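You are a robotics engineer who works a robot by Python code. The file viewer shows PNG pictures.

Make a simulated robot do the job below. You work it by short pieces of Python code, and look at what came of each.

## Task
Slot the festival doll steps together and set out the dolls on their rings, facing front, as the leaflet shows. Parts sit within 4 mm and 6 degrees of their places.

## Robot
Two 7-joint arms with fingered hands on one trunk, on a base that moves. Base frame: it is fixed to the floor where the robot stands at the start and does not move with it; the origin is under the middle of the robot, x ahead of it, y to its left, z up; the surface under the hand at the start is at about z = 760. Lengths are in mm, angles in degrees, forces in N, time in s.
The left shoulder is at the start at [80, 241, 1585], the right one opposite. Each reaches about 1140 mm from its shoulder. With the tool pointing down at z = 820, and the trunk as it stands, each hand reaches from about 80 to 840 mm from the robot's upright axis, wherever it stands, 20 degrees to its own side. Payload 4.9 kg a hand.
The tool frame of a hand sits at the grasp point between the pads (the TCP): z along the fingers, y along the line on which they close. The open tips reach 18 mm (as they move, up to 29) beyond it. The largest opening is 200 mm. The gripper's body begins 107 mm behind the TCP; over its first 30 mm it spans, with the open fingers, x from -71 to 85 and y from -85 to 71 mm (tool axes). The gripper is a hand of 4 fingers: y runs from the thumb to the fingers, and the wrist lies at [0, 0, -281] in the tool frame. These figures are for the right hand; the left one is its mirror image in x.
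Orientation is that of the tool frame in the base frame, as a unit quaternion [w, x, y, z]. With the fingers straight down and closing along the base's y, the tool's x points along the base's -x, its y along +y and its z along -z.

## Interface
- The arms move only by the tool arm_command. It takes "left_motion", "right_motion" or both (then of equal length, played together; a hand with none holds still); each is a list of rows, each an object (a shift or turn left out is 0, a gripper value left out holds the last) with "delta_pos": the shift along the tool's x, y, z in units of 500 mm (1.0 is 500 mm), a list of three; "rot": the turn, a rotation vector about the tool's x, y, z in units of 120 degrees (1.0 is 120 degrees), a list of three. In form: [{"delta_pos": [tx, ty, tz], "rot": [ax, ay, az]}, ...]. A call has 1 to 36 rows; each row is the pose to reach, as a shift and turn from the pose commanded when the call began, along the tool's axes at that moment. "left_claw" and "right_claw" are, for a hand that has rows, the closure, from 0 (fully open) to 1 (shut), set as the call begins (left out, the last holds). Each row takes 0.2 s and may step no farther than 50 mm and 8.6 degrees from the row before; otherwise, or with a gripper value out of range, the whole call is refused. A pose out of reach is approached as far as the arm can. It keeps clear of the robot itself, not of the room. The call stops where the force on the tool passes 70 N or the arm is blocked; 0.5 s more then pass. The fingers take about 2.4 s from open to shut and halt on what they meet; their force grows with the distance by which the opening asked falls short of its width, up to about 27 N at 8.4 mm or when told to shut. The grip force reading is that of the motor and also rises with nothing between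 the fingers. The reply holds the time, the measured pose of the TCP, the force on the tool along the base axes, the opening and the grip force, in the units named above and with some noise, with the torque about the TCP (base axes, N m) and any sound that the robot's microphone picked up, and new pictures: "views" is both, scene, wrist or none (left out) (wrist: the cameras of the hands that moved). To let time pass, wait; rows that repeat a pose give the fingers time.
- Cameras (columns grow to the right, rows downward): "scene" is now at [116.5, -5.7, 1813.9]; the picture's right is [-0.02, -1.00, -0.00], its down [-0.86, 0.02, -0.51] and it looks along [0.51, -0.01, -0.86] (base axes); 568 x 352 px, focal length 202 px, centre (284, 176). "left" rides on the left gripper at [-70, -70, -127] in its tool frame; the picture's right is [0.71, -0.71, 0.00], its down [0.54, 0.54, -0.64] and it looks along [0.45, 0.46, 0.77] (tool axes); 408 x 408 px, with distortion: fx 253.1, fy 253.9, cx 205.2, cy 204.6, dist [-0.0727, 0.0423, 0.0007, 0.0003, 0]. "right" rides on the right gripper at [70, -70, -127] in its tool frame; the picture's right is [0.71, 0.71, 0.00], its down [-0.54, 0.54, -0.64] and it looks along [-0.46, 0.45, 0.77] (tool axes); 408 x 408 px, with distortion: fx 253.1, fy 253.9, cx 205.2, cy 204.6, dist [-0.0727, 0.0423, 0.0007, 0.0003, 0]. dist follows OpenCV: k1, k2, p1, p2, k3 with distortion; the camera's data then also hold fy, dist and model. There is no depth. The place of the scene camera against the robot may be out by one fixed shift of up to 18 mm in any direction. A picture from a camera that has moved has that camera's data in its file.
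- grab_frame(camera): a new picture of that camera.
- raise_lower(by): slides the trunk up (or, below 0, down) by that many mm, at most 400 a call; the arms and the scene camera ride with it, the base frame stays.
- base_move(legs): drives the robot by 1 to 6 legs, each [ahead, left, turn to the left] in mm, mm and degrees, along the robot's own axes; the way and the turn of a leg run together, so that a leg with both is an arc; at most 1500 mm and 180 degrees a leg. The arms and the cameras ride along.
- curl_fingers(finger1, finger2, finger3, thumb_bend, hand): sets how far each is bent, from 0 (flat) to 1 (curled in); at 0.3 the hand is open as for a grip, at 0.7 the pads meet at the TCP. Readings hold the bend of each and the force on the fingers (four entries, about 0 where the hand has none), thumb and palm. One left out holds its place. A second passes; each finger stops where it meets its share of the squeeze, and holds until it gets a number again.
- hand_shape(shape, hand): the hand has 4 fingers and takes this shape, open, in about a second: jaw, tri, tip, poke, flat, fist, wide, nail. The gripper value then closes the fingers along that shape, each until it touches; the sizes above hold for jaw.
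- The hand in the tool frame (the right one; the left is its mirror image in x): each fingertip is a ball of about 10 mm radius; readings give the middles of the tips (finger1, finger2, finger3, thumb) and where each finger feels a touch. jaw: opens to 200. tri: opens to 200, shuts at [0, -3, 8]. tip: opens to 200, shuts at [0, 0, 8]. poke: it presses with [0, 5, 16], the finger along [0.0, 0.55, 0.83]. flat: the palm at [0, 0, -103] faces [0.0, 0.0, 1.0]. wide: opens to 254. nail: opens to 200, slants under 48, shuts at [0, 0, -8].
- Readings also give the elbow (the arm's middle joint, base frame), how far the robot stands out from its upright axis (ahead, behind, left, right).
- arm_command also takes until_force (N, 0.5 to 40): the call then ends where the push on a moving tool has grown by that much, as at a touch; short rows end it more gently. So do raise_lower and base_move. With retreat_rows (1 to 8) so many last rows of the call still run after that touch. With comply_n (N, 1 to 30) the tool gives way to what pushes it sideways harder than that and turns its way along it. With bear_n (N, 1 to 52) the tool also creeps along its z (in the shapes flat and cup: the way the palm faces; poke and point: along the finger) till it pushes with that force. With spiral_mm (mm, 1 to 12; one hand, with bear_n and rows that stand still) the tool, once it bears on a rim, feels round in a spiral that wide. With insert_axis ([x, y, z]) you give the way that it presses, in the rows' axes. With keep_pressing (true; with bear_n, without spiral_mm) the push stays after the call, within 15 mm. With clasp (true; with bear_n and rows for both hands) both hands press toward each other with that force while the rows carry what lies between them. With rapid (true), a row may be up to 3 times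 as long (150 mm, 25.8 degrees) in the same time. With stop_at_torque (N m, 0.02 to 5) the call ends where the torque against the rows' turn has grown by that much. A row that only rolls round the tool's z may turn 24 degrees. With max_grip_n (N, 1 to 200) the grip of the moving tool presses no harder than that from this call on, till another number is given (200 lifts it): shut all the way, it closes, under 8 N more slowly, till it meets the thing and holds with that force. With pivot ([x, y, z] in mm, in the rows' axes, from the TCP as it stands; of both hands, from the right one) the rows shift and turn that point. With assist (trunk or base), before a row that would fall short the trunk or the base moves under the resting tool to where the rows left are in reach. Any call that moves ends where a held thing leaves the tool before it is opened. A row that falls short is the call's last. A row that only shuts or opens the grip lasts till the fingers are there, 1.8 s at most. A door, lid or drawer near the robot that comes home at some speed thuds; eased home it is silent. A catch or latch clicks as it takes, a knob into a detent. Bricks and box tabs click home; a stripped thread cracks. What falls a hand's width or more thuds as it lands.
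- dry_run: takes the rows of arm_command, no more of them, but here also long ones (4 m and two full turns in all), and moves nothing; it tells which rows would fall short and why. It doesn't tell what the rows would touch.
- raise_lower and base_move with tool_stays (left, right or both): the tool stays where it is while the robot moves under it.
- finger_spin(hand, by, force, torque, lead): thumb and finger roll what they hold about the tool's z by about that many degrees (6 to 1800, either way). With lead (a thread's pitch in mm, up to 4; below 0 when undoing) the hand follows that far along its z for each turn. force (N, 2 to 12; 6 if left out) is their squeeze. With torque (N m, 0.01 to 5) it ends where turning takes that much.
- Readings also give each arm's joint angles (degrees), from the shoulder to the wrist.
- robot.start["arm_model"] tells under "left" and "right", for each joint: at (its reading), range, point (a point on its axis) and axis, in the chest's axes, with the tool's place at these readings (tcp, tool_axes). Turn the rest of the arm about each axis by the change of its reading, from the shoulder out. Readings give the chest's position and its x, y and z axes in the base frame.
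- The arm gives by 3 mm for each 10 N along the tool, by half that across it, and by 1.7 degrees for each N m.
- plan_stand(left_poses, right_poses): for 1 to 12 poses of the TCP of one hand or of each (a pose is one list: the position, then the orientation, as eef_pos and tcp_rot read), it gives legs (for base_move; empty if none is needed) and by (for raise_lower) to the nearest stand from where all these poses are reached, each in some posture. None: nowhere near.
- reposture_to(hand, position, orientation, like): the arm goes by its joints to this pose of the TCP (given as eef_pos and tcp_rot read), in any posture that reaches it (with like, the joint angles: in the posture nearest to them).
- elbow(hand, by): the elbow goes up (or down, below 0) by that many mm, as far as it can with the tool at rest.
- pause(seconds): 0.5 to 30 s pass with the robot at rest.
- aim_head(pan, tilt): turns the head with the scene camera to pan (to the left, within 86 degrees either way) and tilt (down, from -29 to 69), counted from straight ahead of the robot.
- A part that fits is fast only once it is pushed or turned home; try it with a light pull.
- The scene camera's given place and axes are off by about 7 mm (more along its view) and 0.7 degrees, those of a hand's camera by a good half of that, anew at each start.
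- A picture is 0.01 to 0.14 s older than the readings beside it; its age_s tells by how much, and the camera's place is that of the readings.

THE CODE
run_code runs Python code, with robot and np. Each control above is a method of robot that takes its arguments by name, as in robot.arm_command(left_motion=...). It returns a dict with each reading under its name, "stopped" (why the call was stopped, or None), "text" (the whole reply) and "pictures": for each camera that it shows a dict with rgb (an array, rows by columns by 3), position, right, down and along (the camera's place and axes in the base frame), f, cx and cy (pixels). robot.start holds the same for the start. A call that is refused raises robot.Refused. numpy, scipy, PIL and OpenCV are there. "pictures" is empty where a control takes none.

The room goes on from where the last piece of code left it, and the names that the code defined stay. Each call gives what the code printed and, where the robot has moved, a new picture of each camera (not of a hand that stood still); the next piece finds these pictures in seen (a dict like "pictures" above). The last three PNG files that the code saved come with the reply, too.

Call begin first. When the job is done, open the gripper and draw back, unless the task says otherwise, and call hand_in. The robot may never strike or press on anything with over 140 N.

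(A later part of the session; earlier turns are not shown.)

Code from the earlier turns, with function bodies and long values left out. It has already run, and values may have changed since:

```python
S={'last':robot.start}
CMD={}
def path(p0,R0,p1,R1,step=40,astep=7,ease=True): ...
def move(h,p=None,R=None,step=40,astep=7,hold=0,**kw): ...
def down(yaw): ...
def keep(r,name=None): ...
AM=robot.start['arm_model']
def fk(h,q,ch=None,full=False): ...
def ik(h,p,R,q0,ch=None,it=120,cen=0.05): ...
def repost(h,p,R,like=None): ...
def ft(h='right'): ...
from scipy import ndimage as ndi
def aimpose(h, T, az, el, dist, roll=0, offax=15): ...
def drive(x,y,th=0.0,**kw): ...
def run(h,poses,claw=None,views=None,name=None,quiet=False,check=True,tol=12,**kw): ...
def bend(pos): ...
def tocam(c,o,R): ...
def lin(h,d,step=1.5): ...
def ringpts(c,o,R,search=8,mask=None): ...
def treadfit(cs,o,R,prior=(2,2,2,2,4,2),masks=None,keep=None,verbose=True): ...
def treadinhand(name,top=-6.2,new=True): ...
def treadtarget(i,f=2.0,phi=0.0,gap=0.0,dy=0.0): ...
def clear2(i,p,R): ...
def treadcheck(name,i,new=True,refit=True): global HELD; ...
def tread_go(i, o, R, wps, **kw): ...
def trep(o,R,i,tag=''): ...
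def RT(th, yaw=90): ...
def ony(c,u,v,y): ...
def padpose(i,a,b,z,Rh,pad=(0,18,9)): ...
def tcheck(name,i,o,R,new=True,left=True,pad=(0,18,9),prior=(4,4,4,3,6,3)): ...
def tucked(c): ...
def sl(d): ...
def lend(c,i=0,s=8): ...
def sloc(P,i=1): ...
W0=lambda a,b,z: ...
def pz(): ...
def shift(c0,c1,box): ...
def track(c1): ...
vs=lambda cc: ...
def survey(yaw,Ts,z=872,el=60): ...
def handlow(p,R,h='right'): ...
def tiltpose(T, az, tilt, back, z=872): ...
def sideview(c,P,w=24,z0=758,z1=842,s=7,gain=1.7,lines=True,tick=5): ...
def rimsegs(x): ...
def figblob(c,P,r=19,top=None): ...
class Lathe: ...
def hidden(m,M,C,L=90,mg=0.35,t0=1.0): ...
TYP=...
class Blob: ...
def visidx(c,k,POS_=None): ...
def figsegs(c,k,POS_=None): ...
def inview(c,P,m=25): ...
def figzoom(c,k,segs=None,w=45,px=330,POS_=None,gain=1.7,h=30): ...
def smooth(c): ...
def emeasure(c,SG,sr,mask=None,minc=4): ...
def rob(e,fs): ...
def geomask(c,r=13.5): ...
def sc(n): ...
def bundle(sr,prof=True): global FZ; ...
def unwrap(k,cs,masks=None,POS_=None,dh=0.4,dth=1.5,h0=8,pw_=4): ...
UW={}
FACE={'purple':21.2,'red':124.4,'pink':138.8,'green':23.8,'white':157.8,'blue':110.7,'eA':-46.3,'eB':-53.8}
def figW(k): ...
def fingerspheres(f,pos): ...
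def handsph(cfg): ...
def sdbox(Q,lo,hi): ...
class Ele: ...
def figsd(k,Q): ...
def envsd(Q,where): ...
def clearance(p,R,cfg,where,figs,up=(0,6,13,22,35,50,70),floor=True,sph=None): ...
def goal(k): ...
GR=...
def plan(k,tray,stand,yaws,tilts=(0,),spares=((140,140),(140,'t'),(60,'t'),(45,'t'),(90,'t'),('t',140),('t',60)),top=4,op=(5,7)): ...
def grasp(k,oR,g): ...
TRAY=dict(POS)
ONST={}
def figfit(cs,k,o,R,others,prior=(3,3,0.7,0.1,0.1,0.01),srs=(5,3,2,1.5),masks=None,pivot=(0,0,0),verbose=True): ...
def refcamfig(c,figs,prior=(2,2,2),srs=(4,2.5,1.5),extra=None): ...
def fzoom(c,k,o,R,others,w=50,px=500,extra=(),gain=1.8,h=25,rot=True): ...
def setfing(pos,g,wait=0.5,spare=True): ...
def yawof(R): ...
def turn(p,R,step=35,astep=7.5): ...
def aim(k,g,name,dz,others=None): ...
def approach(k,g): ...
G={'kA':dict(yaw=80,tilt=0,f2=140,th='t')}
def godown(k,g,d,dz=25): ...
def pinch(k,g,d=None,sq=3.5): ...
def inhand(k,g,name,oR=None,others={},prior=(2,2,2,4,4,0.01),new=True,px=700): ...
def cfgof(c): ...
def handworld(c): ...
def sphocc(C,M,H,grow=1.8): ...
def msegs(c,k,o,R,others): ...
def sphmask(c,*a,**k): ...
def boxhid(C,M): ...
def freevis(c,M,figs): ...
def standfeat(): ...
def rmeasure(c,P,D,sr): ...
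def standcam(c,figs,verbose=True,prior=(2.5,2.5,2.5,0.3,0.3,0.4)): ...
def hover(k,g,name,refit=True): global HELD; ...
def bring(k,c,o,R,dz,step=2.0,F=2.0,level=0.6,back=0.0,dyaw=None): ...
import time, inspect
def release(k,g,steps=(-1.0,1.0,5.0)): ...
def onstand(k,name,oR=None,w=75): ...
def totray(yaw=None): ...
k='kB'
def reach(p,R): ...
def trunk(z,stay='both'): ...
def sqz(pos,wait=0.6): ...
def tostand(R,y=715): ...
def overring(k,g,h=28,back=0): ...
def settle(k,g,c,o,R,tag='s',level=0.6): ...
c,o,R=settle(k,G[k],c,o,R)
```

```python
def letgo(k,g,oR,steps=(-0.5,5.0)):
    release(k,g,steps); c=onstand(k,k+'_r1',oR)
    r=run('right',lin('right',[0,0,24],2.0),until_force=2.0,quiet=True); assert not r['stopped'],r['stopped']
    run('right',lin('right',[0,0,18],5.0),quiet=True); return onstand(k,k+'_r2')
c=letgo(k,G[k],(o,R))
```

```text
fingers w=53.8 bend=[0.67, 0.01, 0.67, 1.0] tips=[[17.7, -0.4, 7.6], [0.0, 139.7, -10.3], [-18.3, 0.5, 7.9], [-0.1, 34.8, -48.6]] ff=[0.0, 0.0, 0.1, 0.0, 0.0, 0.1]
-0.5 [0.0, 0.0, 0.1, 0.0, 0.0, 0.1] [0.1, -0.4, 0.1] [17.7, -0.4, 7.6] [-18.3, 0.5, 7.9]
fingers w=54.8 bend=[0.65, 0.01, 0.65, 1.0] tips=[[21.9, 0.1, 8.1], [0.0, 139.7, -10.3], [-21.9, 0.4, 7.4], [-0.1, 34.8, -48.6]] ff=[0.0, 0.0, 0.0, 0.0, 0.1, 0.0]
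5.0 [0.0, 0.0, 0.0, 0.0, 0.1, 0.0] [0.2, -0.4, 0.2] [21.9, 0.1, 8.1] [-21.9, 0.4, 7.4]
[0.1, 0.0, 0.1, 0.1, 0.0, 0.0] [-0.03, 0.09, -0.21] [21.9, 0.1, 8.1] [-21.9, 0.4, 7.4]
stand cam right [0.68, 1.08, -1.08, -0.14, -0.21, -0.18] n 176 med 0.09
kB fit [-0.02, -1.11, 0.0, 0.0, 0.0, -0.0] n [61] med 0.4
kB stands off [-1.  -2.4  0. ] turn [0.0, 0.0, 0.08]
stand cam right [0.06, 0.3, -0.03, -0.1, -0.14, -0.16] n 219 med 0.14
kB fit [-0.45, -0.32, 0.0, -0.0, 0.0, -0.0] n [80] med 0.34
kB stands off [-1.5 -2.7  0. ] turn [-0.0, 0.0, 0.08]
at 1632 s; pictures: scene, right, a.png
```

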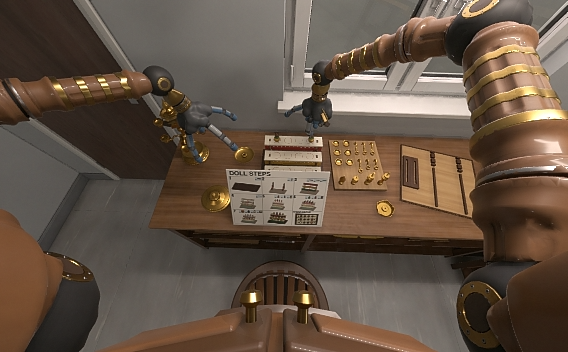

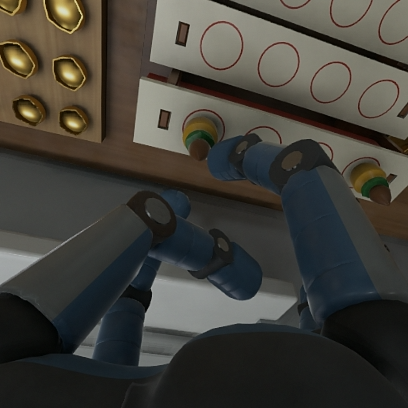

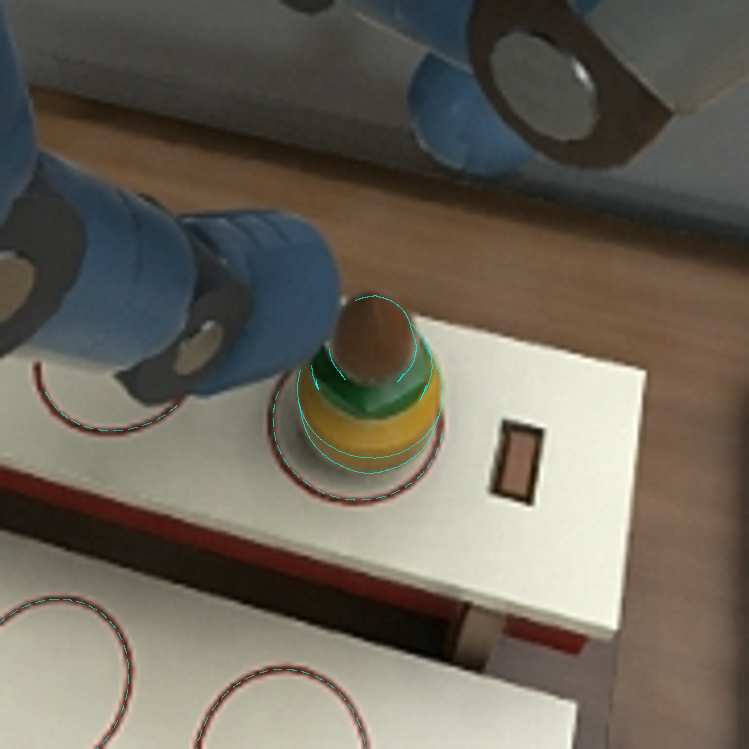

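```python
def redown(k,g,c,op=5):
    r=GR[TYP[k]][1]+9
    pt,Rt=grasp(k,ONST[k],g); d=pt-c['tcp'][0]; p0,R0=CMD['right']
    if d[2]<-26: run('right',path(p0,R0,p0+d+[0,0,24],Rt,4,2,False),until_force=2.5,quiet=True); c=onstand(k,k+'_d1'); d=grasp(k,ONST[k],g)[0]-c['tcp'][0]
    if np.hypot(*d[:2])>0.8: run('right',lin('right',[d[0],d[1],0],1.0),quiet=True)
    q=run('right',lin('right',[0,0,d[2]],2.0),until_force=2.0,quiet=True); assert not q['stopped']
    c=onstand(k,k+'_d2'); d=grasp(k,ONST[k],g)[0]-c['tcp'][0]; print('off',d.round(1)); return d,c
d,c=redown(k,G[k],c)
if np.abs(d).max()>0.9:
    run('right',lin('right',d*0.8,1.0),quiet=True); c=onstand(k,k+'_d3'); print('off',(grasp(k,ONST[k],G[k])[0]-c['tcp'][0]).round(1))
HELD=tocam(c,*ONST[k]); r=GR[TYP[k]][1]+9
sqz(r+1.5,0.5); sqz(r-1.7,1.0)
c,o,R=hover(k,G[k],k+'_p')
```

```text
stand cam right [-0.12, 1.52, -1.65, -0.23, -0.32, -0.1] n 209 med 0.11
kB fit [0.0, 0.3, 0.0, -0.0, 0.0, 0.0] n [57] med 0.37
kB stands off [-1.5 -2.4  0. ] turn [-0.0, 0.0, 0.08]
stand cam right [0.59, 0.38, -0.62, -0.31, -0.34, -0.15] n 197 med 0.1
kB fit [0.3, 0.08, 0.0, -0.0, 0.0, 0.0] n [66] med 0.39
kB stands off [-1.2 -2.4  0. ] turn [-0.0, 0.0, 0.08]
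off [ 1.2 -1.9 -0.2]
stand cam right [0.51, 0.46, -0.59, -0.25, -0.32, -0.13] n 191 med 0.1
kB fit [-0.08, -0.0, 0.0, 0.0, 0.0, -0.0] n [61] med 0.34
kB stands off [-1.2 -2.4  0. ] turn [0.0, 0.0, 0.08]
off [-0.5 -0.5 -0.2]
Traceback (most recent call last):
  File "code238", line 12, in <module>
    sqz(r+1.5,0.5); sqz(r-1.7,1.0)
    ~~~^^^^^^^^^^^
  File "code233", line 3, in sqz
    print('pos',round(pos,1),f,q['right_mean force'],q['right_fingertips'][0],q['right_fingertips'][2],q['right_touch']); return (f[0]+f[2])/2
                                                                                                       ~^^^^^^^^^^^^^^^
KeyError: 'right_touch'
at 1640 s; pictures: scene, right, a.png
```

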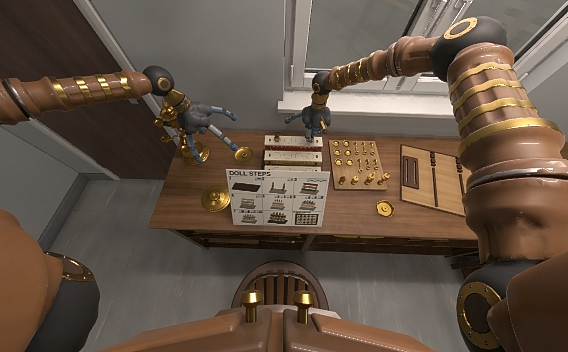

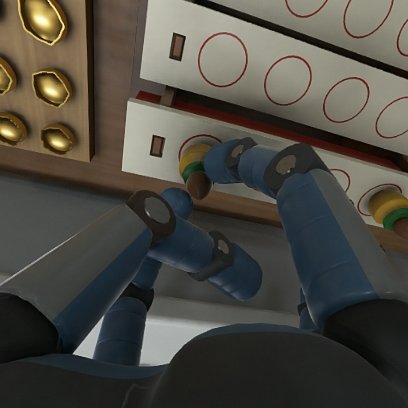

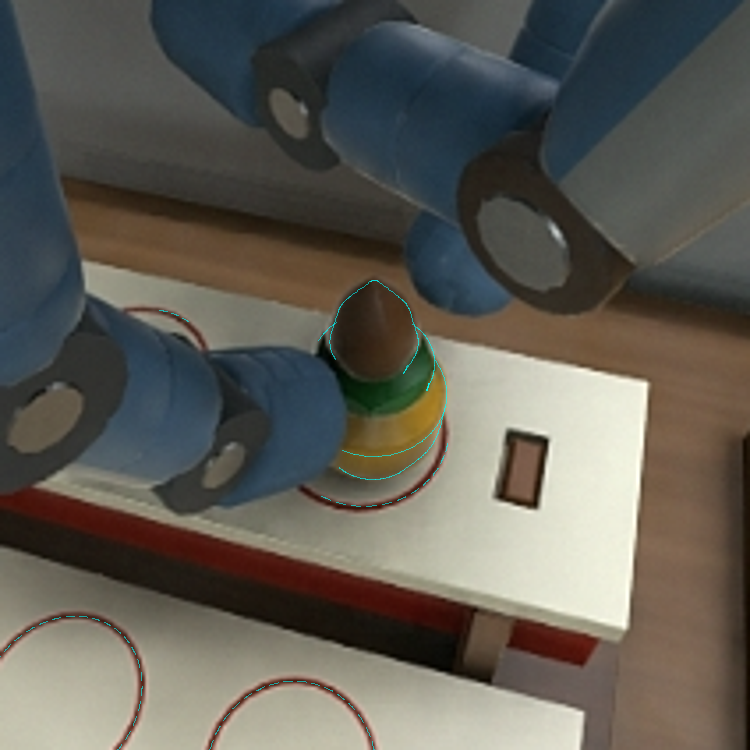

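```python
def sqz(pos,wait=0.6):
    keep(robot.curl_fingers(hand='right',finger1=float(bend(pos)),finger3=float(bend(pos)))); q=keep(robot.pause(seconds=wait)); f=q['right_finger forces']
    print('pos',round(pos,1),f[0],f[2],q['right_mean force'],q['right_fingertips'][0],q['right_fingertips'][2],q.get('right_touch')); return (f[0]+f[2])/2
print(ft('right'))
sqz(r-1.5,1.0)
c,o,R=hover(k,G[k],k+'_p')
```

```text
fingers w=54.6 bend=[0.66, 0.01, 0.66, 0.99] tips=[[19.8, -0.5, 8.4], [0.0, 139.7, -10.3], [-20.6, 0.6, 7.5], [-0.1, 35.1, -48.3]] ff=[0.1, 0.1, 0.0, 0.0, 0.0, 0.1]
pos 15.6 0.1 0.2 [0.07, 0.07, 0.4] [17.7, 0.2, 8.7] [-18.4, 0.1, 8.2] None
stand cam right [0.64, 0.43, -0.82, -0.23, -0.26, -0.14] n 196 med 0.12
kB fit [0.14, 0.01, 0.19, 0.21, 0.69, -0.0] n [52] med 0.26
base off [-1.5 -2.2  0. ] turn [0.23, 0.75, 0.06] [0.3, 0.0, 0.3, 0.1, 0.0, 0.0] [-0.02, -0.03, -0.07] [17.7, 0.2, 8.7] [-18.4, 0.1, 8.2]
at 1643 s; pictures: scene, a.png
```

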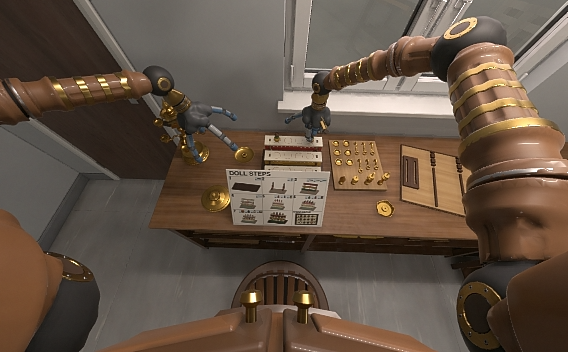

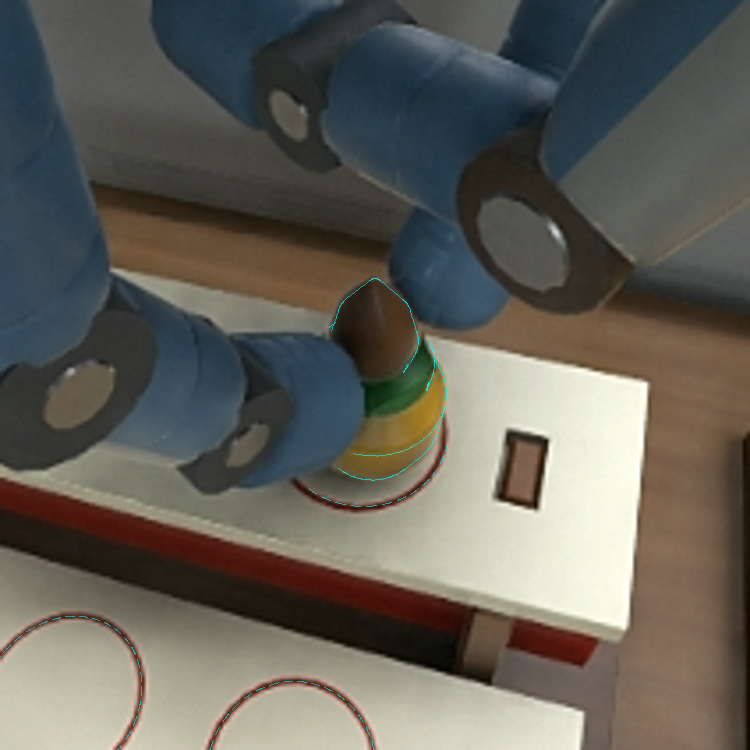

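```python
for i in range(4):
    q=keep(robot.pause(seconds=0.7)); print(q['right_finger forces'],q['right_mean force'],q['right_fingertips'][0],q['right_fingertips'][2])
f=sqz(r-2.1,1.0)
for i in range(2):
    q=keep(robot.pause(seconds=0.7)); print(q['right_finger forces'],q['right_mean force'],q['right_fingertips'][0],q['right_fingertips'][2])
```

```text
[0.2, 0.0, 0.3, 0.0, 0.0, 0.1] [0.25, 0.23, 0.32] [17.7, 0.2, 8.7] [-18.4, 0.1, 8.2]
[0.2, 0.0, 0.2, 0.0, 0.0, 0.0] [-0.1, 0.09, 0.29] [17.7, 0.2, 8.7] [-18.4, 0.1, 8.2]
[0.3, 0.1, 0.4, 0.0, 0.0, 0.0] [-0.23, 0.04, 0.04] [17.7, 0.2, 8.7] [-18.4, 0.1, 8.2]
[0.2, 0.0, 0.3, 0.0, 0.1, 0.0] [-0.18, -0.08, 0.16] [17.7, 0.2, 8.7] [-18.4, 0.1, 8.2]
pos 15.0 6.7 6.8 [-0.28, 0.14, 2.05] [15.6, 0.2, 9.0] [-15.8, -0.7, 9.3] [[8.6, 0.2, 11.2], None, [-8.2, -0.6, 10.6], None]
[6.6, 0.0, 6.7, 0.0, 0.0, 0.0] [-0.22, -0.12, 1.99] [15.6, 0.2, 9.0] [-15.8, -0.7, 9.3]
[6.8, 0.0, 6.7, 0.1, 0.0, 0.0] [0.06, -0.08, 2.1] [15.6, 0.2, 9.0] [-15.8, -0.7, 9.3]
at 1649 s; pictures: scene
```

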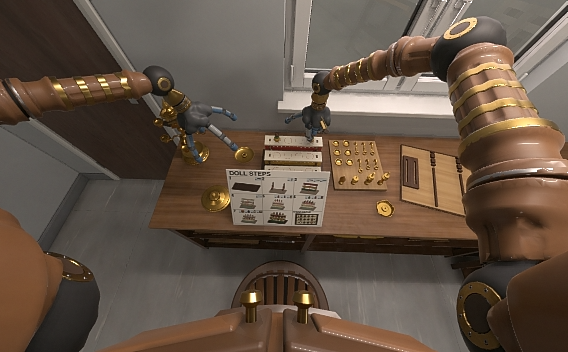

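```python
def maxgrip(n): return keep(robot.arm_command(right_motion=[{'delta_pos':[0,0,0]}],max_grip_n=n))
maxgrip(5); q=keep(robot.pause(seconds=0.7)); print(q['right_finger forces'],q['right_mean force'],q['right_fingertips'][0],q['right_fingertips'][2])
f=sqz(r-3.5,1.0)
c,o,R=hover(k,G[k],k+'_p')
```

```text
[1.7, 0.0, 1.6, 0.0, 0.0, 0.0] [-0.16, 0.05, 1.56] [17.3, 0.2, 8.2] [-17.5, 0.4, 9.0]
pos 13.6 2.8 2.8 [-0.27, -0.13, 1.4] [16.1, 0.4, 8.9] [-17.5, 0.4, 9.0] [[9.3, 0.3, 10.9], None, [-8.4, 0.5, 11.1], None]
stand cam right [0.21, -0.24, -0.34, -0.2, -0.18, -0.14] n 201 med 0.14
kB fit [0.09, -0.19, 0.12, 0.1, 0.43, -0.0] n [52] med 0.23
base off [-1.3 -2.4  0. ] turn [0.36, 1.27, 0.07] [2.9, 0.0, 2.8, 0.1, 0.0, 0.0] [-0.41, -0.16, 1.53] [16.1, 0.4, 8.9] [-17.5, 0.4, 9.0]
at 1653 s; pictures: scene, a.png
```

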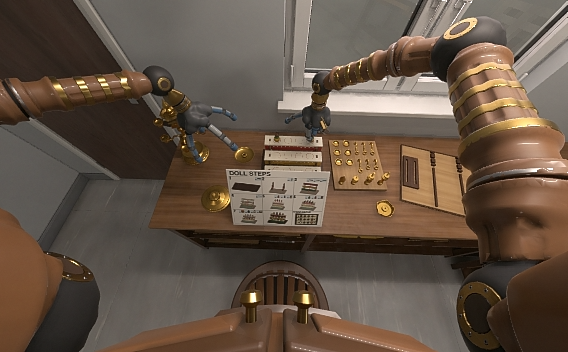

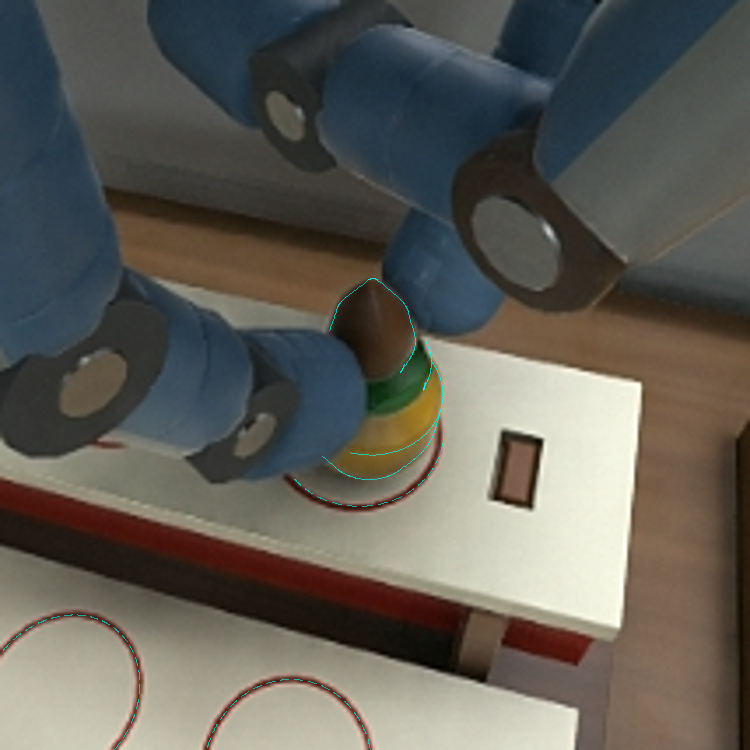

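```python
def servo(k,g,c,o,R,tol=0.7,n=7,tag='v',dyaw=None):
    go,gR=goal(k)
    for i in range(n):
        e=o-go; exy=np.hypot(*e[:2]); fz=S['last']['right_mean force'][2]
        if exy<tol and e[2]<0.55: break
        if exy>=tol and (e[2]<0.15): d=[0,0,0.9+max(0,fz)*0.3]
        elif exy>=tol: d=[-e[0]*0.75,-e[1]*0.75,(0.5-e[2])*0.85]
        else: d=[-e[0]*0.3,-e[1]*0.3,0.15-e[2]]
        q=run('right',lin('right',d,0.5),until_force=2.0,quiet=True); keep(robot.pause(seconds=0.5))
        c,o,R=hover(k,g,k+'_'+tag)
    return c,o,R
run('right',lin('right',[0,0,2.5],0.7),quiet=True); c,o,R=hover(k,G[k],k+'_p')
c,o,R=servo(k,G[k],c,o,R)
```

```text
stand cam right [0.26, 1.57, -0.76, -0.22, -0.18, -0.13] n 198 med 0.14
kB fit [0.02, 0.1, 0.05, 0.33, -0.06, -0.0] n [51] med 0.2
base off [-1.7 -3.2  0.6] turn [0.7, 1.18, 0.08] [2.3, 0.1, 2.3, 0.0, 0.0, 0.0] [-0.29, -0.04, 0.3] [16.6, 1.6, 9.3] [-17.5, 0.4, 9.0]
stand cam right [1.68, 1.28, -0.97, -0.26, -0.26, -0.14] n 204 med 0.13
kB fit [-0.0, -0.01, 0.04, 0.27, -0.07, -0.0] n [53] med 0.28
base off [-1.  -0.5  2.3] turn [0.93, 1.02, 0.06] [2.4, 0.0, 2.4, 0.0, 0.0, 0.0] [0.04, 0.0, -0.33] [16.6, 1.6, 9.3] [-17.5, 0.4, 9.0]
stand cam right [0.47, 0.69, -1.33, -0.28, -0.17, -0.15] n 202 med 0.15
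kB fit [0.1, 0.11, 0.15, 0.21, 0.08, -0.0] n [53] med 0.24
base off [-0.5  0.   0.5] turn [1.13, 1.19, 0.06] [2.8, 0.1, 2.6, 0.0, 0.0, 0.1] [-0.29, 0.38, 1.4] [16.2, 1.6, 9.5] [-17.5, 0.4, 9.0]
at 1659 s; pictures: scene, a.png
```

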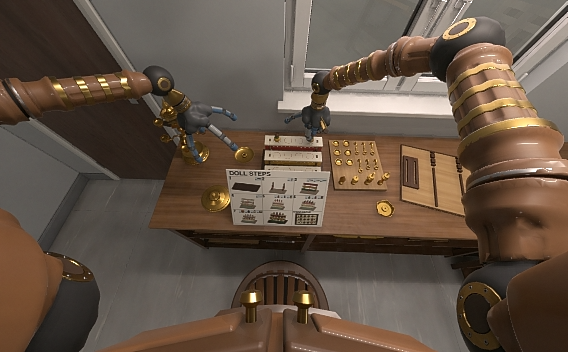

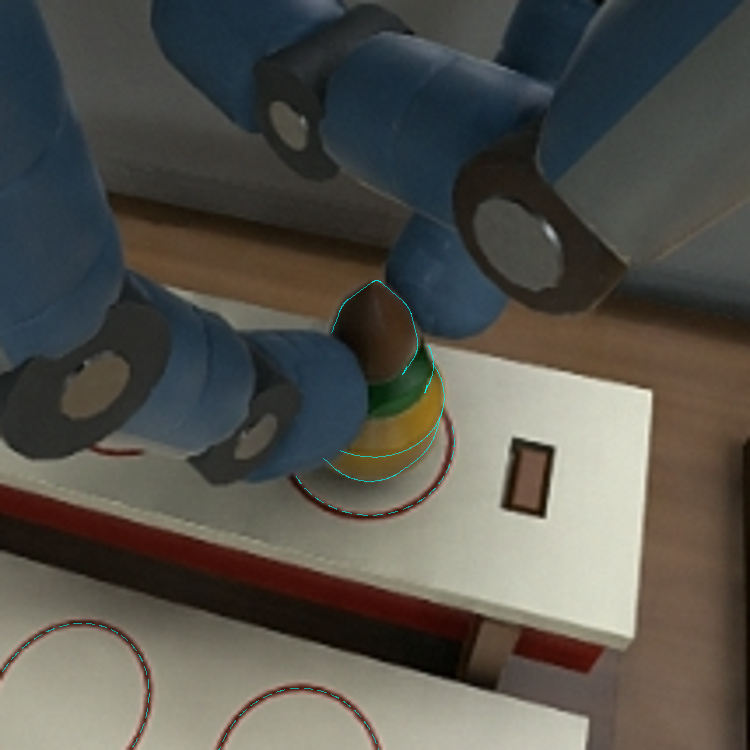

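```python
c=letgo(k,G[k],(o,R),steps=(0.5,5.0))
```

```text
fingers w=54.8 bend=[0.66, 0.01, 0.66, 0.99] tips=[[19.4, 0.1, 9.1], [0.0, 139.7, -10.3], [-18.4, -0.3, 8.8], [0.0, 34.8, -48.6]] ff=[0.1, 0.0, 0.0, 0.0, 0.1, 0.0]
0.5 [0.1, 0.0, 0.0, 0.0, 0.1, 0.0] [0.3, 0.4, -0.1] [19.4, 0.1, 9.1] [-18.4, -0.3, 8.8]
fingers w=55.5 bend=[0.65, 0.01, 0.65, 1.0] tips=[[21.8, 0.4, 8.0], [0.0, 139.7, -10.3], [-21.8, 0.0, 8.4], [0.0, 34.8, -48.6]] ff=[0.0, 0.1, 0.0, 0.0, 0.0, 0.0]
5.0 [0.0, 0.1, 0.0, 0.0, 0.0, 0.0] [-0.7, -0.3, 0.5] [21.8, 0.4, 8.0] [-21.8, 0.0, 8.4]
[0.1, 0.0, 0.1, 0.0, 0.0, 0.0] [-0.09, -0.4, 0.01] [21.8, 0.4, 8.0] [-21.8, 0.0, 8.4]
stand cam right [0.21, 0.63, -1.2, -0.27, -0.3, -0.13] n 188 med 0.1
kB fit [0.47, -0.83, 0.0, 0.0, 0.0, -0.0] n [63] med 0.37
kB stands off [-0.  -0.8  0. ] turn [0.0, 0.0, 0.07]
stand cam right [0.45, 0.64, -0.0, -0.13, -0.2, -0.1] n 230 med 0.14
kB fit [-0.17, -0.37, -0.0, -0.0, 0.0, -0.0] n [86] med 0.29
kB stands off [-0.2 -1.2 -0. ] turn [-0.0, 0.0, 0.07]
at 1667 s; pictures: scene, right, a.png
```

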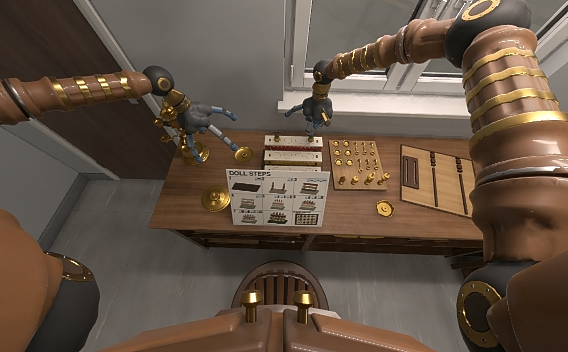

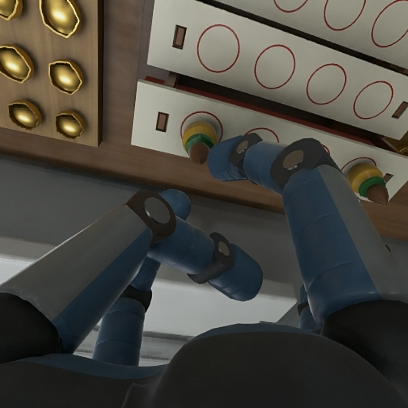

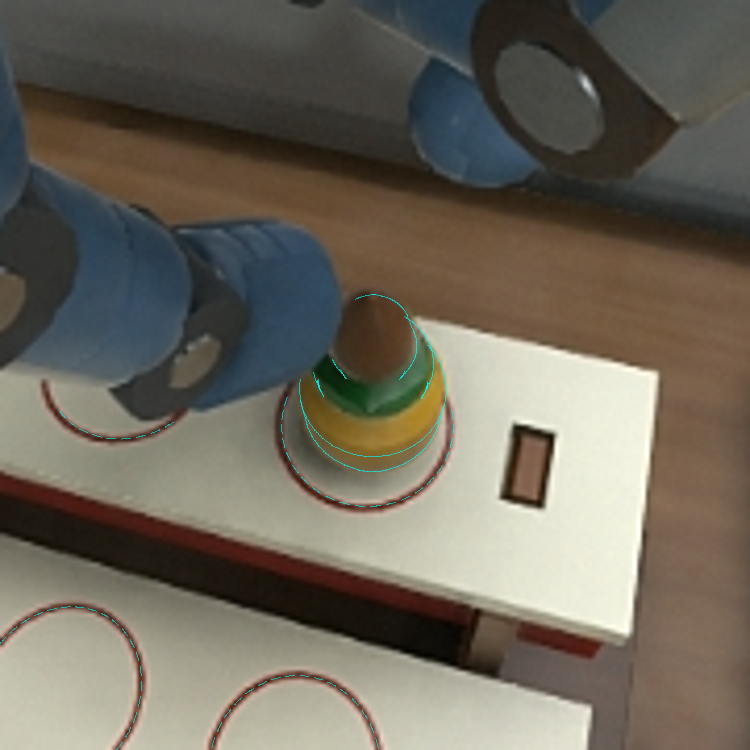

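```python
import types
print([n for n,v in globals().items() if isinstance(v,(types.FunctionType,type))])
print(FACE, TYP, type(UW), {k:(type(v),[getattr(x,'shape',None) for x in v]) for k,v in UW.items()})
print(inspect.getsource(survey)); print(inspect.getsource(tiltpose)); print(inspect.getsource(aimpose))
k='purple'
for x in plan(k,TRAY,ONST,range(-180,180,10),spares=((140,'t'),),top=14): print(x)
```

```text
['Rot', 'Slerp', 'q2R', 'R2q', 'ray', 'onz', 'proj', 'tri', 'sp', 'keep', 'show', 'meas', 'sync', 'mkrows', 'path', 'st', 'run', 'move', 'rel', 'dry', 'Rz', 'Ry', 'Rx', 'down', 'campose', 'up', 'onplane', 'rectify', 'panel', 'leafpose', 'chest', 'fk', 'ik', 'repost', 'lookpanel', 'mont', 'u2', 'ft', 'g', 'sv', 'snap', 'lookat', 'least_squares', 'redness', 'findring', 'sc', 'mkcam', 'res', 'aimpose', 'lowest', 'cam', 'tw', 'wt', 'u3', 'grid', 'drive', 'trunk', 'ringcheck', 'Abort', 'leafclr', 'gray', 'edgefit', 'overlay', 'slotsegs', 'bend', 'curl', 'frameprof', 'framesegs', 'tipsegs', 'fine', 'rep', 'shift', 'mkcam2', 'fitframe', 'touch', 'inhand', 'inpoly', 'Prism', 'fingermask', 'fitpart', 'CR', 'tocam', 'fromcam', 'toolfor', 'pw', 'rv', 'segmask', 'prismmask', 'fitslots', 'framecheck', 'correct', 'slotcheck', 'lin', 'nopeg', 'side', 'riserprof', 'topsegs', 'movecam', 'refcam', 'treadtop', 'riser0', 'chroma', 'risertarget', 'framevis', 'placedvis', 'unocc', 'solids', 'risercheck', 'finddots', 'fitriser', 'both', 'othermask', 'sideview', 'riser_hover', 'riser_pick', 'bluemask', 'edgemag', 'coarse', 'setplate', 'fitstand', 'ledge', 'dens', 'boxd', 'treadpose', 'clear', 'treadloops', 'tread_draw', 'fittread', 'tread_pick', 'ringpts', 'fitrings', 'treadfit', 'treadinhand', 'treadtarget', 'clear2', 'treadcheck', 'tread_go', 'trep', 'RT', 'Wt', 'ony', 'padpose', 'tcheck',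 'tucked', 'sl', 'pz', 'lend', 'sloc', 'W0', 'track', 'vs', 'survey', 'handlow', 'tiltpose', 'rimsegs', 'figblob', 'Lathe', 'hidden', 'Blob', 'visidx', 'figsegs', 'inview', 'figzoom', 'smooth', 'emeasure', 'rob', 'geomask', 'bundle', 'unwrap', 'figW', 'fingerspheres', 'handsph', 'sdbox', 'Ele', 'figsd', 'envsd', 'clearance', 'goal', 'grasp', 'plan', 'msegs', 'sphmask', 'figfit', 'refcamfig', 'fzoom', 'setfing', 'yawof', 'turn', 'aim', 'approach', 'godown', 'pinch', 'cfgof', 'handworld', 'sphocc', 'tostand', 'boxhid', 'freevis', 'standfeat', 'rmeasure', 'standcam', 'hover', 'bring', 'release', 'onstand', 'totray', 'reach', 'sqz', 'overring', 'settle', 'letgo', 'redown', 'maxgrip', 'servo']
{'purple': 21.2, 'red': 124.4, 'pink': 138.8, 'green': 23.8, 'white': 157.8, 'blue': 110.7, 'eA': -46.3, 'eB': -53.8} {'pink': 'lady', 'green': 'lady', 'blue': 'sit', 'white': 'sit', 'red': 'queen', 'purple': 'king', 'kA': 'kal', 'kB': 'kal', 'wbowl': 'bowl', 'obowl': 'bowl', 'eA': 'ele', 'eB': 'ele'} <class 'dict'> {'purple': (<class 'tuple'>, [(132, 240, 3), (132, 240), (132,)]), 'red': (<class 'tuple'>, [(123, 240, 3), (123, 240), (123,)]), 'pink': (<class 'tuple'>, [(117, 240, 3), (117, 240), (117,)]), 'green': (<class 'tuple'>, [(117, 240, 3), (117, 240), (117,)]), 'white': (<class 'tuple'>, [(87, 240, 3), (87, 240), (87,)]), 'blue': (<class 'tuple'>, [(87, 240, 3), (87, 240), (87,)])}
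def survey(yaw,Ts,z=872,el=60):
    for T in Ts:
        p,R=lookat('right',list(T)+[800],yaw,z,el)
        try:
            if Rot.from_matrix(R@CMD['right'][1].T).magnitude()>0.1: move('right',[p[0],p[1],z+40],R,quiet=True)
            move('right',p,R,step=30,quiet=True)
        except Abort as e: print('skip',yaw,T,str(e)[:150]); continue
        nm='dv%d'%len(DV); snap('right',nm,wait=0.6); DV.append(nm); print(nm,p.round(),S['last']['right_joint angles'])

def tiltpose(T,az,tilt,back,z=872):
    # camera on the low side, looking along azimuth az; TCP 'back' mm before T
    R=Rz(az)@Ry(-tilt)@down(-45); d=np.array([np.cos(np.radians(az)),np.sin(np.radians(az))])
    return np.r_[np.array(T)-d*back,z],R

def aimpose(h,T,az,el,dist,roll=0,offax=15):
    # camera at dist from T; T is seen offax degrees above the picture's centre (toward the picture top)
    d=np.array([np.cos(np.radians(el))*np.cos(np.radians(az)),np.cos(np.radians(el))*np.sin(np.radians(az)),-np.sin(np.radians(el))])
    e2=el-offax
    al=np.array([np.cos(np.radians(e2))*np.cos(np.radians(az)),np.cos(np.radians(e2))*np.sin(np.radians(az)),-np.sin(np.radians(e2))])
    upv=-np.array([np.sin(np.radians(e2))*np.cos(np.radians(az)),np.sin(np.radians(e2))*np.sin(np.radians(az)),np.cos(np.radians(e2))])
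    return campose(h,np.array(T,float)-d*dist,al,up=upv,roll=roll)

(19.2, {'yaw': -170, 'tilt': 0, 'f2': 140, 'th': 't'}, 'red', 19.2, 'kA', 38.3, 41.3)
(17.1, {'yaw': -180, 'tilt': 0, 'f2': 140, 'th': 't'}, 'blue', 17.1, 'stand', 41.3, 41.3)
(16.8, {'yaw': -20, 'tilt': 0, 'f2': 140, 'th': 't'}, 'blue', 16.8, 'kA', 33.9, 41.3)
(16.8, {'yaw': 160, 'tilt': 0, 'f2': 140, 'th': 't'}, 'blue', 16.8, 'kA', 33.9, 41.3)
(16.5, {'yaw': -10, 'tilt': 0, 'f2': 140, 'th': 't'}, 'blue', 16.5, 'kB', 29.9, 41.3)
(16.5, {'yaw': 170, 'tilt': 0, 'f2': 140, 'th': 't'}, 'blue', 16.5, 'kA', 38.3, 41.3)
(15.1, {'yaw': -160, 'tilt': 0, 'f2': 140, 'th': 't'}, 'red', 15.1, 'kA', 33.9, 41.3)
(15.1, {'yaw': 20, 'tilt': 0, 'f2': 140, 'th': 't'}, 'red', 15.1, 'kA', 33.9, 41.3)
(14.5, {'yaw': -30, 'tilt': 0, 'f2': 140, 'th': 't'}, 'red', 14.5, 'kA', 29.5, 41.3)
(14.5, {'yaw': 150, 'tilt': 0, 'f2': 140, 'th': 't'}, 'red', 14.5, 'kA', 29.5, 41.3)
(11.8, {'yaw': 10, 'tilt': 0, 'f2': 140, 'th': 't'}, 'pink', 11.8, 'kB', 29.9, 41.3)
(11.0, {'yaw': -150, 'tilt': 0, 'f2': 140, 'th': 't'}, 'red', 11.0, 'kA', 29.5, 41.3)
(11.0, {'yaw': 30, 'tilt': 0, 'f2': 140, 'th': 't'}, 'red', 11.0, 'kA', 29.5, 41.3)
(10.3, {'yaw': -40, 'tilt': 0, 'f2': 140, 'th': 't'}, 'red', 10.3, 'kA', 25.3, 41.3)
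at 1667 s; pictures: none, as the robot has not moved
```

```python
from PIL import Image, ImageDraw
def roll(A,deg,dth=1.5): return ndi.shift(A,(0,-deg/dth)+(0,)*(A.ndim-2),order=1,mode='grid-wrap')
TPL={k:(roll(A,FACE[k]-180),roll(W_,FACE[k]-180),hs) for k,(A,W_,hs) in UW.items()}   # face at column 120
def uwimg(A,W_=None,s=3,gain=2.0,half=80):
    B=np.clip(A*gain,0,255).astype(np.uint8)[:,120-half:120+half+1]; im=Image.fromarray(B).resize((B.shape[1]*s,B.shape[0]*s),Image.BICUBIC); d=ImageDraw.Draw(im); x=(half+0.5)*s
    for y in range(0,im.size[1],12): d.line([(x,y),(x,y+3)],fill=(0,255,255))
    return im
ims=[uwimg(TPL[k][0]) for k in TPL]
W_=Image.new('RGB',(3*490,800))
for i,im in enumerate(ims): W_.paste(im,((i%3)*490,(i//3)*400))
W_.save('a.png')
```

```text
at 1667 s; pictures: a.png
```

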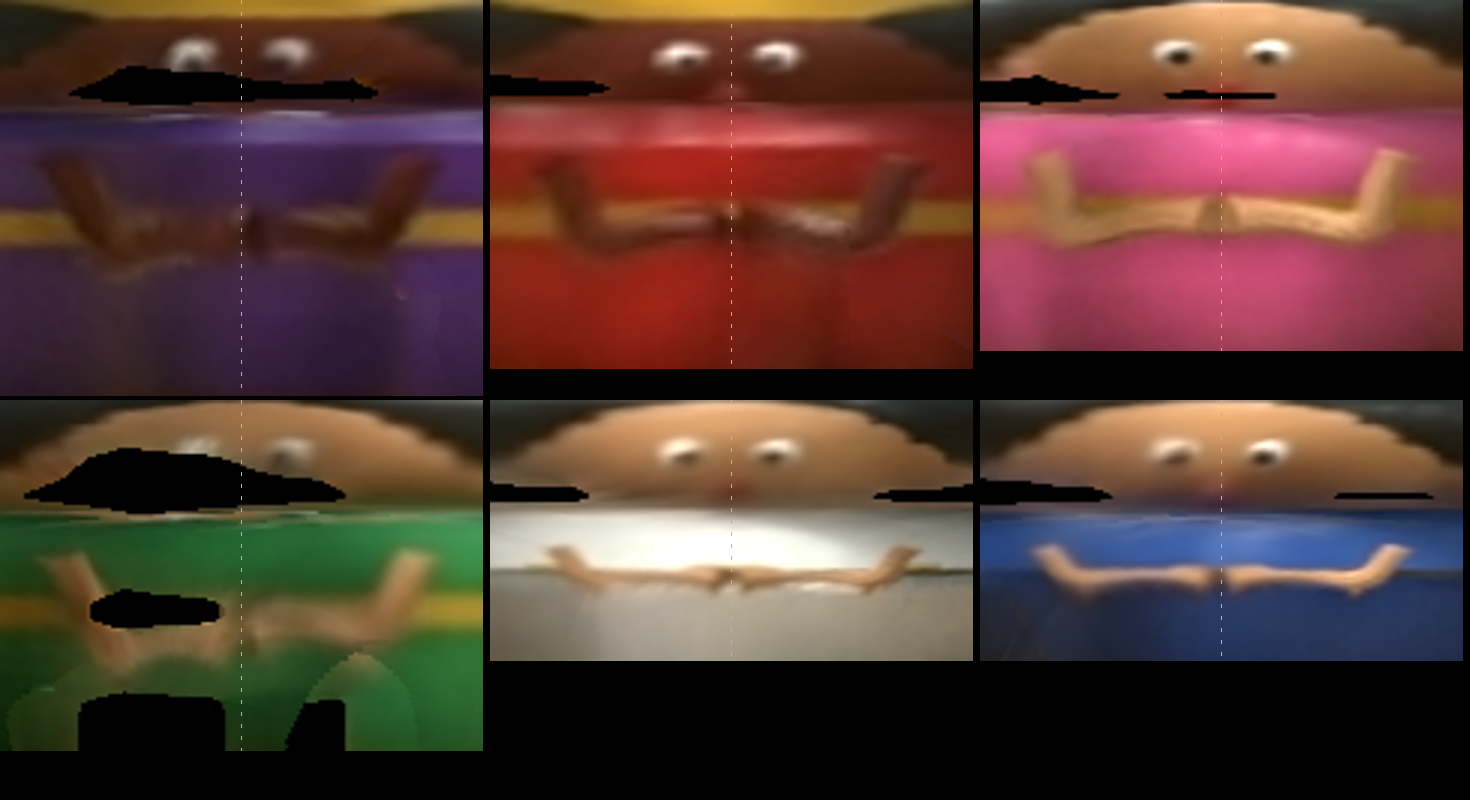

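```python
def totray(yaw,y=-215,tz=1445):
    p=CMD['right'][0]; move('right',[p[0],p[1],1085],step=15,quiet=True); b=S['last']['robot x, y, heading']
    turn([750,b[1]-130,1085],down(yaw),step=30,astep=7.5); drive(42,y); trunk(tz); print(ft('right'))
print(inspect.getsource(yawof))
G[k]=dict(yaw=160,tilt=0,f2=140,th='t'); p,R=grasp(k,TRAY[k],G[k]); print(yawof(R),yawof(CMD['right'][1]))
totray(-100); t=reach([p[0],p[1],930],R); print(t[:200])
d,c=approach(k,G[k])
```

```text
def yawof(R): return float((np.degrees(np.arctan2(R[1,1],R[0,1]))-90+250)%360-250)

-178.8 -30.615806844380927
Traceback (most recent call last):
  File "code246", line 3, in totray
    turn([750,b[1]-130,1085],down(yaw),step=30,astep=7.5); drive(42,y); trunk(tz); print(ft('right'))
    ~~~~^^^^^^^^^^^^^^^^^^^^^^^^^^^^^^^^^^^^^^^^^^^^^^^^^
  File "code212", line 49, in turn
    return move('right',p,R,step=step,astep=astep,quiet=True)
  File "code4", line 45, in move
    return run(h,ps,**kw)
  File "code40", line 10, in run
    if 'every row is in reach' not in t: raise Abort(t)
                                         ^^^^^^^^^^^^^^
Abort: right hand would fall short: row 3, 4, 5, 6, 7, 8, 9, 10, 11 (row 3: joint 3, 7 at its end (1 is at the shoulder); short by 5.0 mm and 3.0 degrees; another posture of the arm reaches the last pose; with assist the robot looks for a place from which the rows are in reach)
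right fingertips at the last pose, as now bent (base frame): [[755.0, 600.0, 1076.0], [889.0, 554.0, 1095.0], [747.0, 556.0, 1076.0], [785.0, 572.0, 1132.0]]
at 1669 s; pictures: scene, right
```

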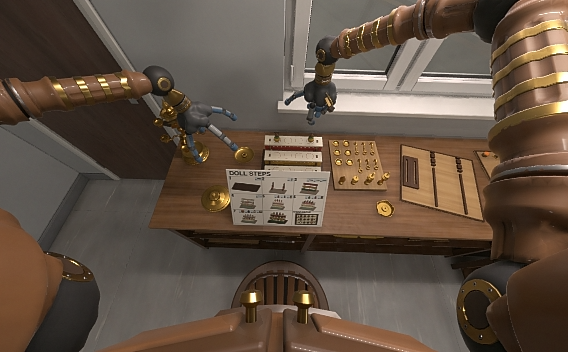

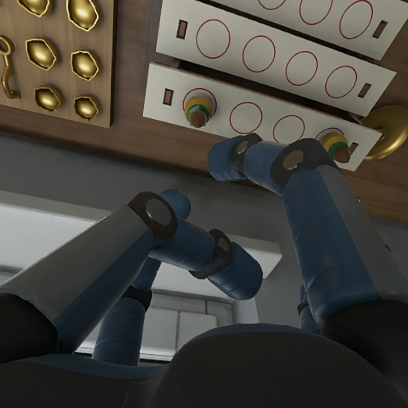

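```python
b=S['last']['robot x, y, heading']; p=np.array([750,b[1]-130,1085.]); rng=np.random.default_rng(0); rg=np.array(AM['right']['range'])
for yaw in (-180,-100,-30,60):
    sols=[]
    for i in range(14):
        q,e,m,el=ik('right',p,down(yaw),rng.uniform(rg[:,0]*0.8,rg[:,1]*0.8))
        if e<1 and not any(np.abs(q-s[0]).max()<20 for s in sols): sols.append((q,m,el))
    print(yaw)
    for q,m,el in sols: print('  ',q.round(0),round(m),el.round(0))
print([n for n in S.keys()])
```

```text
-180
   [  36.   80.  -97.   95. -101.   84.  -30.] 31 [ 510.  242. 1417.]
   [-56.  81.  98.  95. -80. -83.  49.] 32 [ 414.  812. 1424.]
   [ -55.   85.  102.   95.   97.   79. -131.] 36 [ 419.  813. 1450.]
   [ 37.  69. -86.  95.  69. -95. 147.] 20 [ 492.  253. 1344.]
-100
   [-57.  74.  91.  95. -74. -90. -29.] 25 [ 404.  806. 1376.]
   [ 37.  78. -95.  95.  78. -86.  70.] 29 [ 507.  243. 1405.]
   [-55.  87. 104.  95.  95.  76. 148.] 24 [ 423.  811. 1467.]
-30
   [ -56.   78.   95.   95.  -77.  -86. -100.] 29 [ 409.  811. 1404.]
   [  34.   57.  -74.   95. -122.  106.  171.] 1 [ 470.  285. 1271.]
   [ 37.  77. -94.  95.  76. -87.  -1.] 28 [ 505.  243. 1396.]
   [-55.  86. 103.  95.  96.  78.  79.] 37 [ 421.  812. 1456.]
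60
   [-56.  83. 100.  95.  98.  81. -11.] 34 [ 416.  813. 1436.]
   [ 36.  81. -98.  95.  80. -83. -90.] 32 [ 512.  242. 1424.]
   [  36.   84. -101.   95.  -97.   79.   91.] 36 [ 516.  244. 1446.]
   [-55.  86. 103.  95. -84. -78. 169.] 3 [ 421.  812. 1456.]
['last', 'refpic', 'dots']
at 1669 s; pictures: none, as the robot has not moved
```

```python
turn([740,b[1]-180,1110],down(10),step=25,astep=6); print(S['last']['right_joint angles'],S['last']['right_elbow'])
drive(42,-200)
b=S['last']['robot x, y, heading']; move('right',[620,b[1]-230,1130],down(10),step=30,quiet=True); q0=np.array(S['last']['right_joint angles']); print(q0,S['last']['right_elbow'])
pT=np.array([640,b[1]-230,1080.]); q1,e,m,el=ik('right',pT,down(-60),[37,77,-94,95,76,-87,30]); print(q1.round(),e,m,el.round())
for s in np.linspace(0,1,9):
    pp,RR,pts,_=fk('right',q0+(q1-q0)*s,None,True); print(pp.round(),RR[:,2].round(2),pts[3].round(),pts[5].round())
```

```text
[32.6, 108.3, -123.7, 99.8, -74.8, 55.0, 136.6] [509.6, 261.6, 1622.5]
base [37.3, -180.2, -0.2] None L [ 701.1   89.7 1074.8] R [ 728.  -362.3 1109.5]
[  46.5  110.5 -118.3  119.4  -84.4   56.1  145.8] [435.2, -707.1, 1639.6]
[  54.   81. -102.  114.   77.  -82.   32.] 3.0493023498260205e-13 32.506445482669136 [ 411. -750. 1424.]
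[ 617. -409. 1134.] [ 0. -0. -1.] [ 437. -704. 1642.] [ 616. -407. 1414.]
[ 600. -283. 1154.] [-0.1  0.4 -0.9] [ 438. -714. 1616.] [ 619. -405. 1406.]
[ 634. -193. 1213.] [ 0.   0.8 -0.7] [ 438. -723. 1589.] [ 622. -404. 1398.]
[ 709. -164. 1270.] [ 0.3  0.8 -0.4] [ 437. -731. 1561.] [ 625. -403. 1391.]
[ 790. -195. 1287.] [ 0.6  0.7 -0.3] [ 434. -737. 1534.] [ 628. -403. 1385.]
[ 840. -263. 1254.] [ 0.7  0.5 -0.4] [ 430. -743. 1506.] [ 631. -403. 1378.]
[ 830. -336. 1184.] [ 0.7  0.2 -0.7] [ 425. -747. 1479.] [ 634. -405. 1372.]
[ 757. -387. 1113.] [ 0.4  0.1 -0.9] [ 418. -749. 1451.] [ 637. -407. 1367.]
[ 640. -410. 1080.] [ 0.  0. -1.] [ 411. -750. 1424.] [ 640. -410. 1361.]
at 1678 s; pictures: scene, right, left
```

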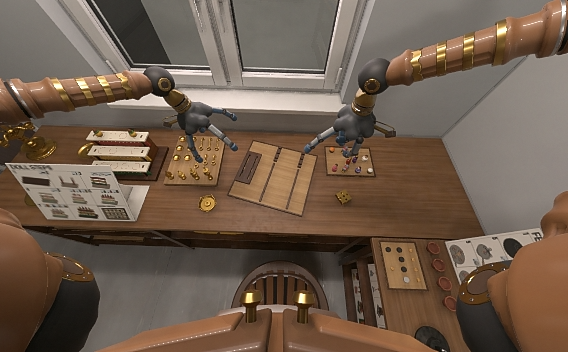

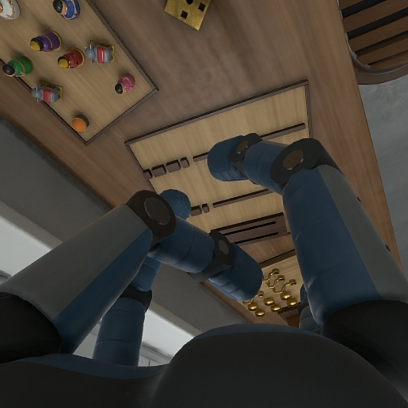

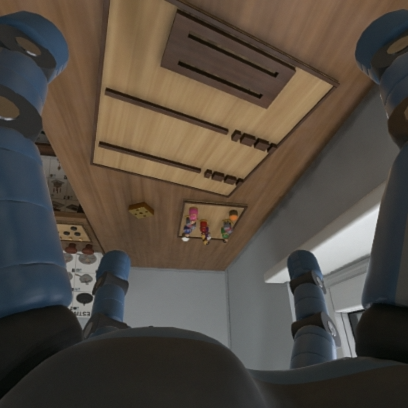

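```python
move('right',[620,b[1]-320,1130],down(10),step=30,quiet=True); q0=np.array(S['last']['right_joint angles']); print(q0,S['last']['right_elbow'])
pT=np.array([660,b[1]-280,1100.]); q1,e,m,el=ik('right',pT,down(-60),[37,77,-94,95,76,-87,30]); print(q1.round(),e,m,el.round())
for s in np.linspace(0,1,7):
    pp,RR,pts,_=fk('right',q0+(q1-q0)*s,None,True); print(pp.round(),RR[:,2].round(2),pts[3].round(),pts[5].round())
try: repost('right',pT,down(-60),like=q1)
except robot.Refused as e: print('refused',e)
```

```text
[  57.4  108.3 -116.5  118.2  -85.2   58.6  135. ] [377.2, -767.6, 1625.4]
[  57.   83. -100.  111.   79.  -83.   25.] 6.434754146133187e-13 32.0865701454441 [ 391. -771. 1439.]
[ 618. -500. 1133.] [ 0. -0. -1.] [ 380. -763. 1627.] [ 617. -498. 1414.]
[ 638. -328. 1178.] [ 0.   0.6 -0.8] [ 385. -769. 1596.] [ 625. -488. 1408.]
[ 726. -252. 1267.] [ 0.3  0.8 -0.5] [ 389. -773. 1565.] [ 633. -480. 1402.]
[ 832. -289. 1307.] [ 0.7  0.7 -0.3] [ 391. -775. 1534.] [ 640. -473. 1397.]
[ 876. -380. 1254.] [ 0.8  0.3 -0.5] [ 392. -775. 1502.] [ 647. -467. 1391.]
[ 811. -448. 1154.] [ 0.6  0.1 -0.8] [ 392. -774. 1471.] [ 654. -463. 1386.]
[ 660. -460. 1100.] [ 0. -0. -1.] [ 391. -771. 1439.] [ 660. -460. 1381.]
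right t=1687.0 p=[ 660.  -460.2 1100.3] err=[0.  0.  0.3] aerr=[-0.1  0.2 -0. ] F=[-0.8, 0.3, 0.0] T=[0.0, 0.0, 0.0] w=54.6 ff=0.1 stop=None [57.5, 80.6, -98.5, 111.6, 78.0, -85.7, 25.0]
at 1687 s; pictures: scene, right
```

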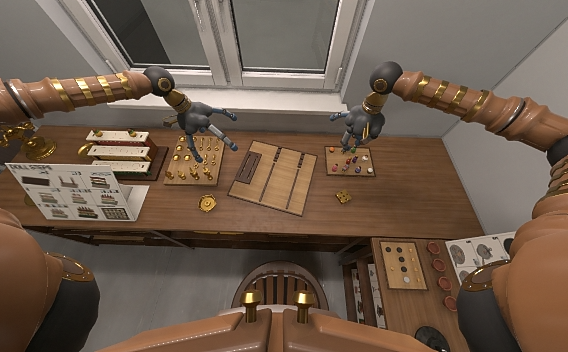

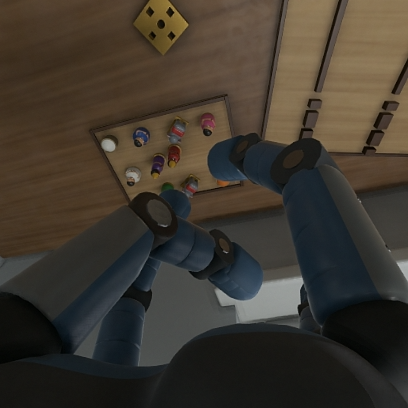

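```python
def js(): q=S['last']; print('joints',q['right_joint angles'],'elbow',q['right_elbow'],'chest',q['chest position'][2])
p,R=grasp(k,TRAY[k],G[k]); turn([p[0],p[1],980],R); js(); t=reach(p-[0,0,5],R); print(t[:200])
if 'every row is in reach' in t: d,c=approach(k,G[k]); js()
```

```text
joints [51.4, 66.8, -90.6, 74.2, 67.9, -83.3, 112.7] elbow [404.1, -718.6, 1329.8] chest 1503.8
every row is in reach
right fingertips at the last pose, as now bent (base frame): [[820.0, -586.0, 817.0], [800.0, -727.0, 835.0], [775.0, -587.0, 817.0], [797.0, -622.0, 874.0]]
fingers w=55.3 bend=[0.64, 0.0, 0.64, 0.99] tips=[[24.4, -0.9, 7.8], [0.0, 139.7, -10.3], [-23.8, 0.5, 8.2], [0.1, 35.1, -47.9]] ff=[0.1, 0.1, 0.0, 0.0, 0.0, 0.0]
fingers w=55.1 bend=[0.64, 0.0, 0.64, 0.99] tips=[[24.4, -0.9, 7.8], [0.0, 139.7, -10.3], [-23.8, 0.5, 8.2], [0.0, 35.0, -48.0]] ff=[0.0, 0.1, 0.0, 0.0, 0.0, 0.1]
cam shift [ 0.2 -1.1 -0.2] from 7 figures
purple fit [-0.06, 0.04, 0.02, -0.0, -0.0, 0.0] n [134] med 0.28
off [-0.4  0.6 -1.2] turn [-0.11, -0.12, -0.18]
joints [46.6, 59.6, -92.7, 60.6, 64.0, -73.4, 106.9] elbow [411.9, -676.9, 1276.9] chest 1503.3
at 1700 s; pictures: scene, right, a.png
```

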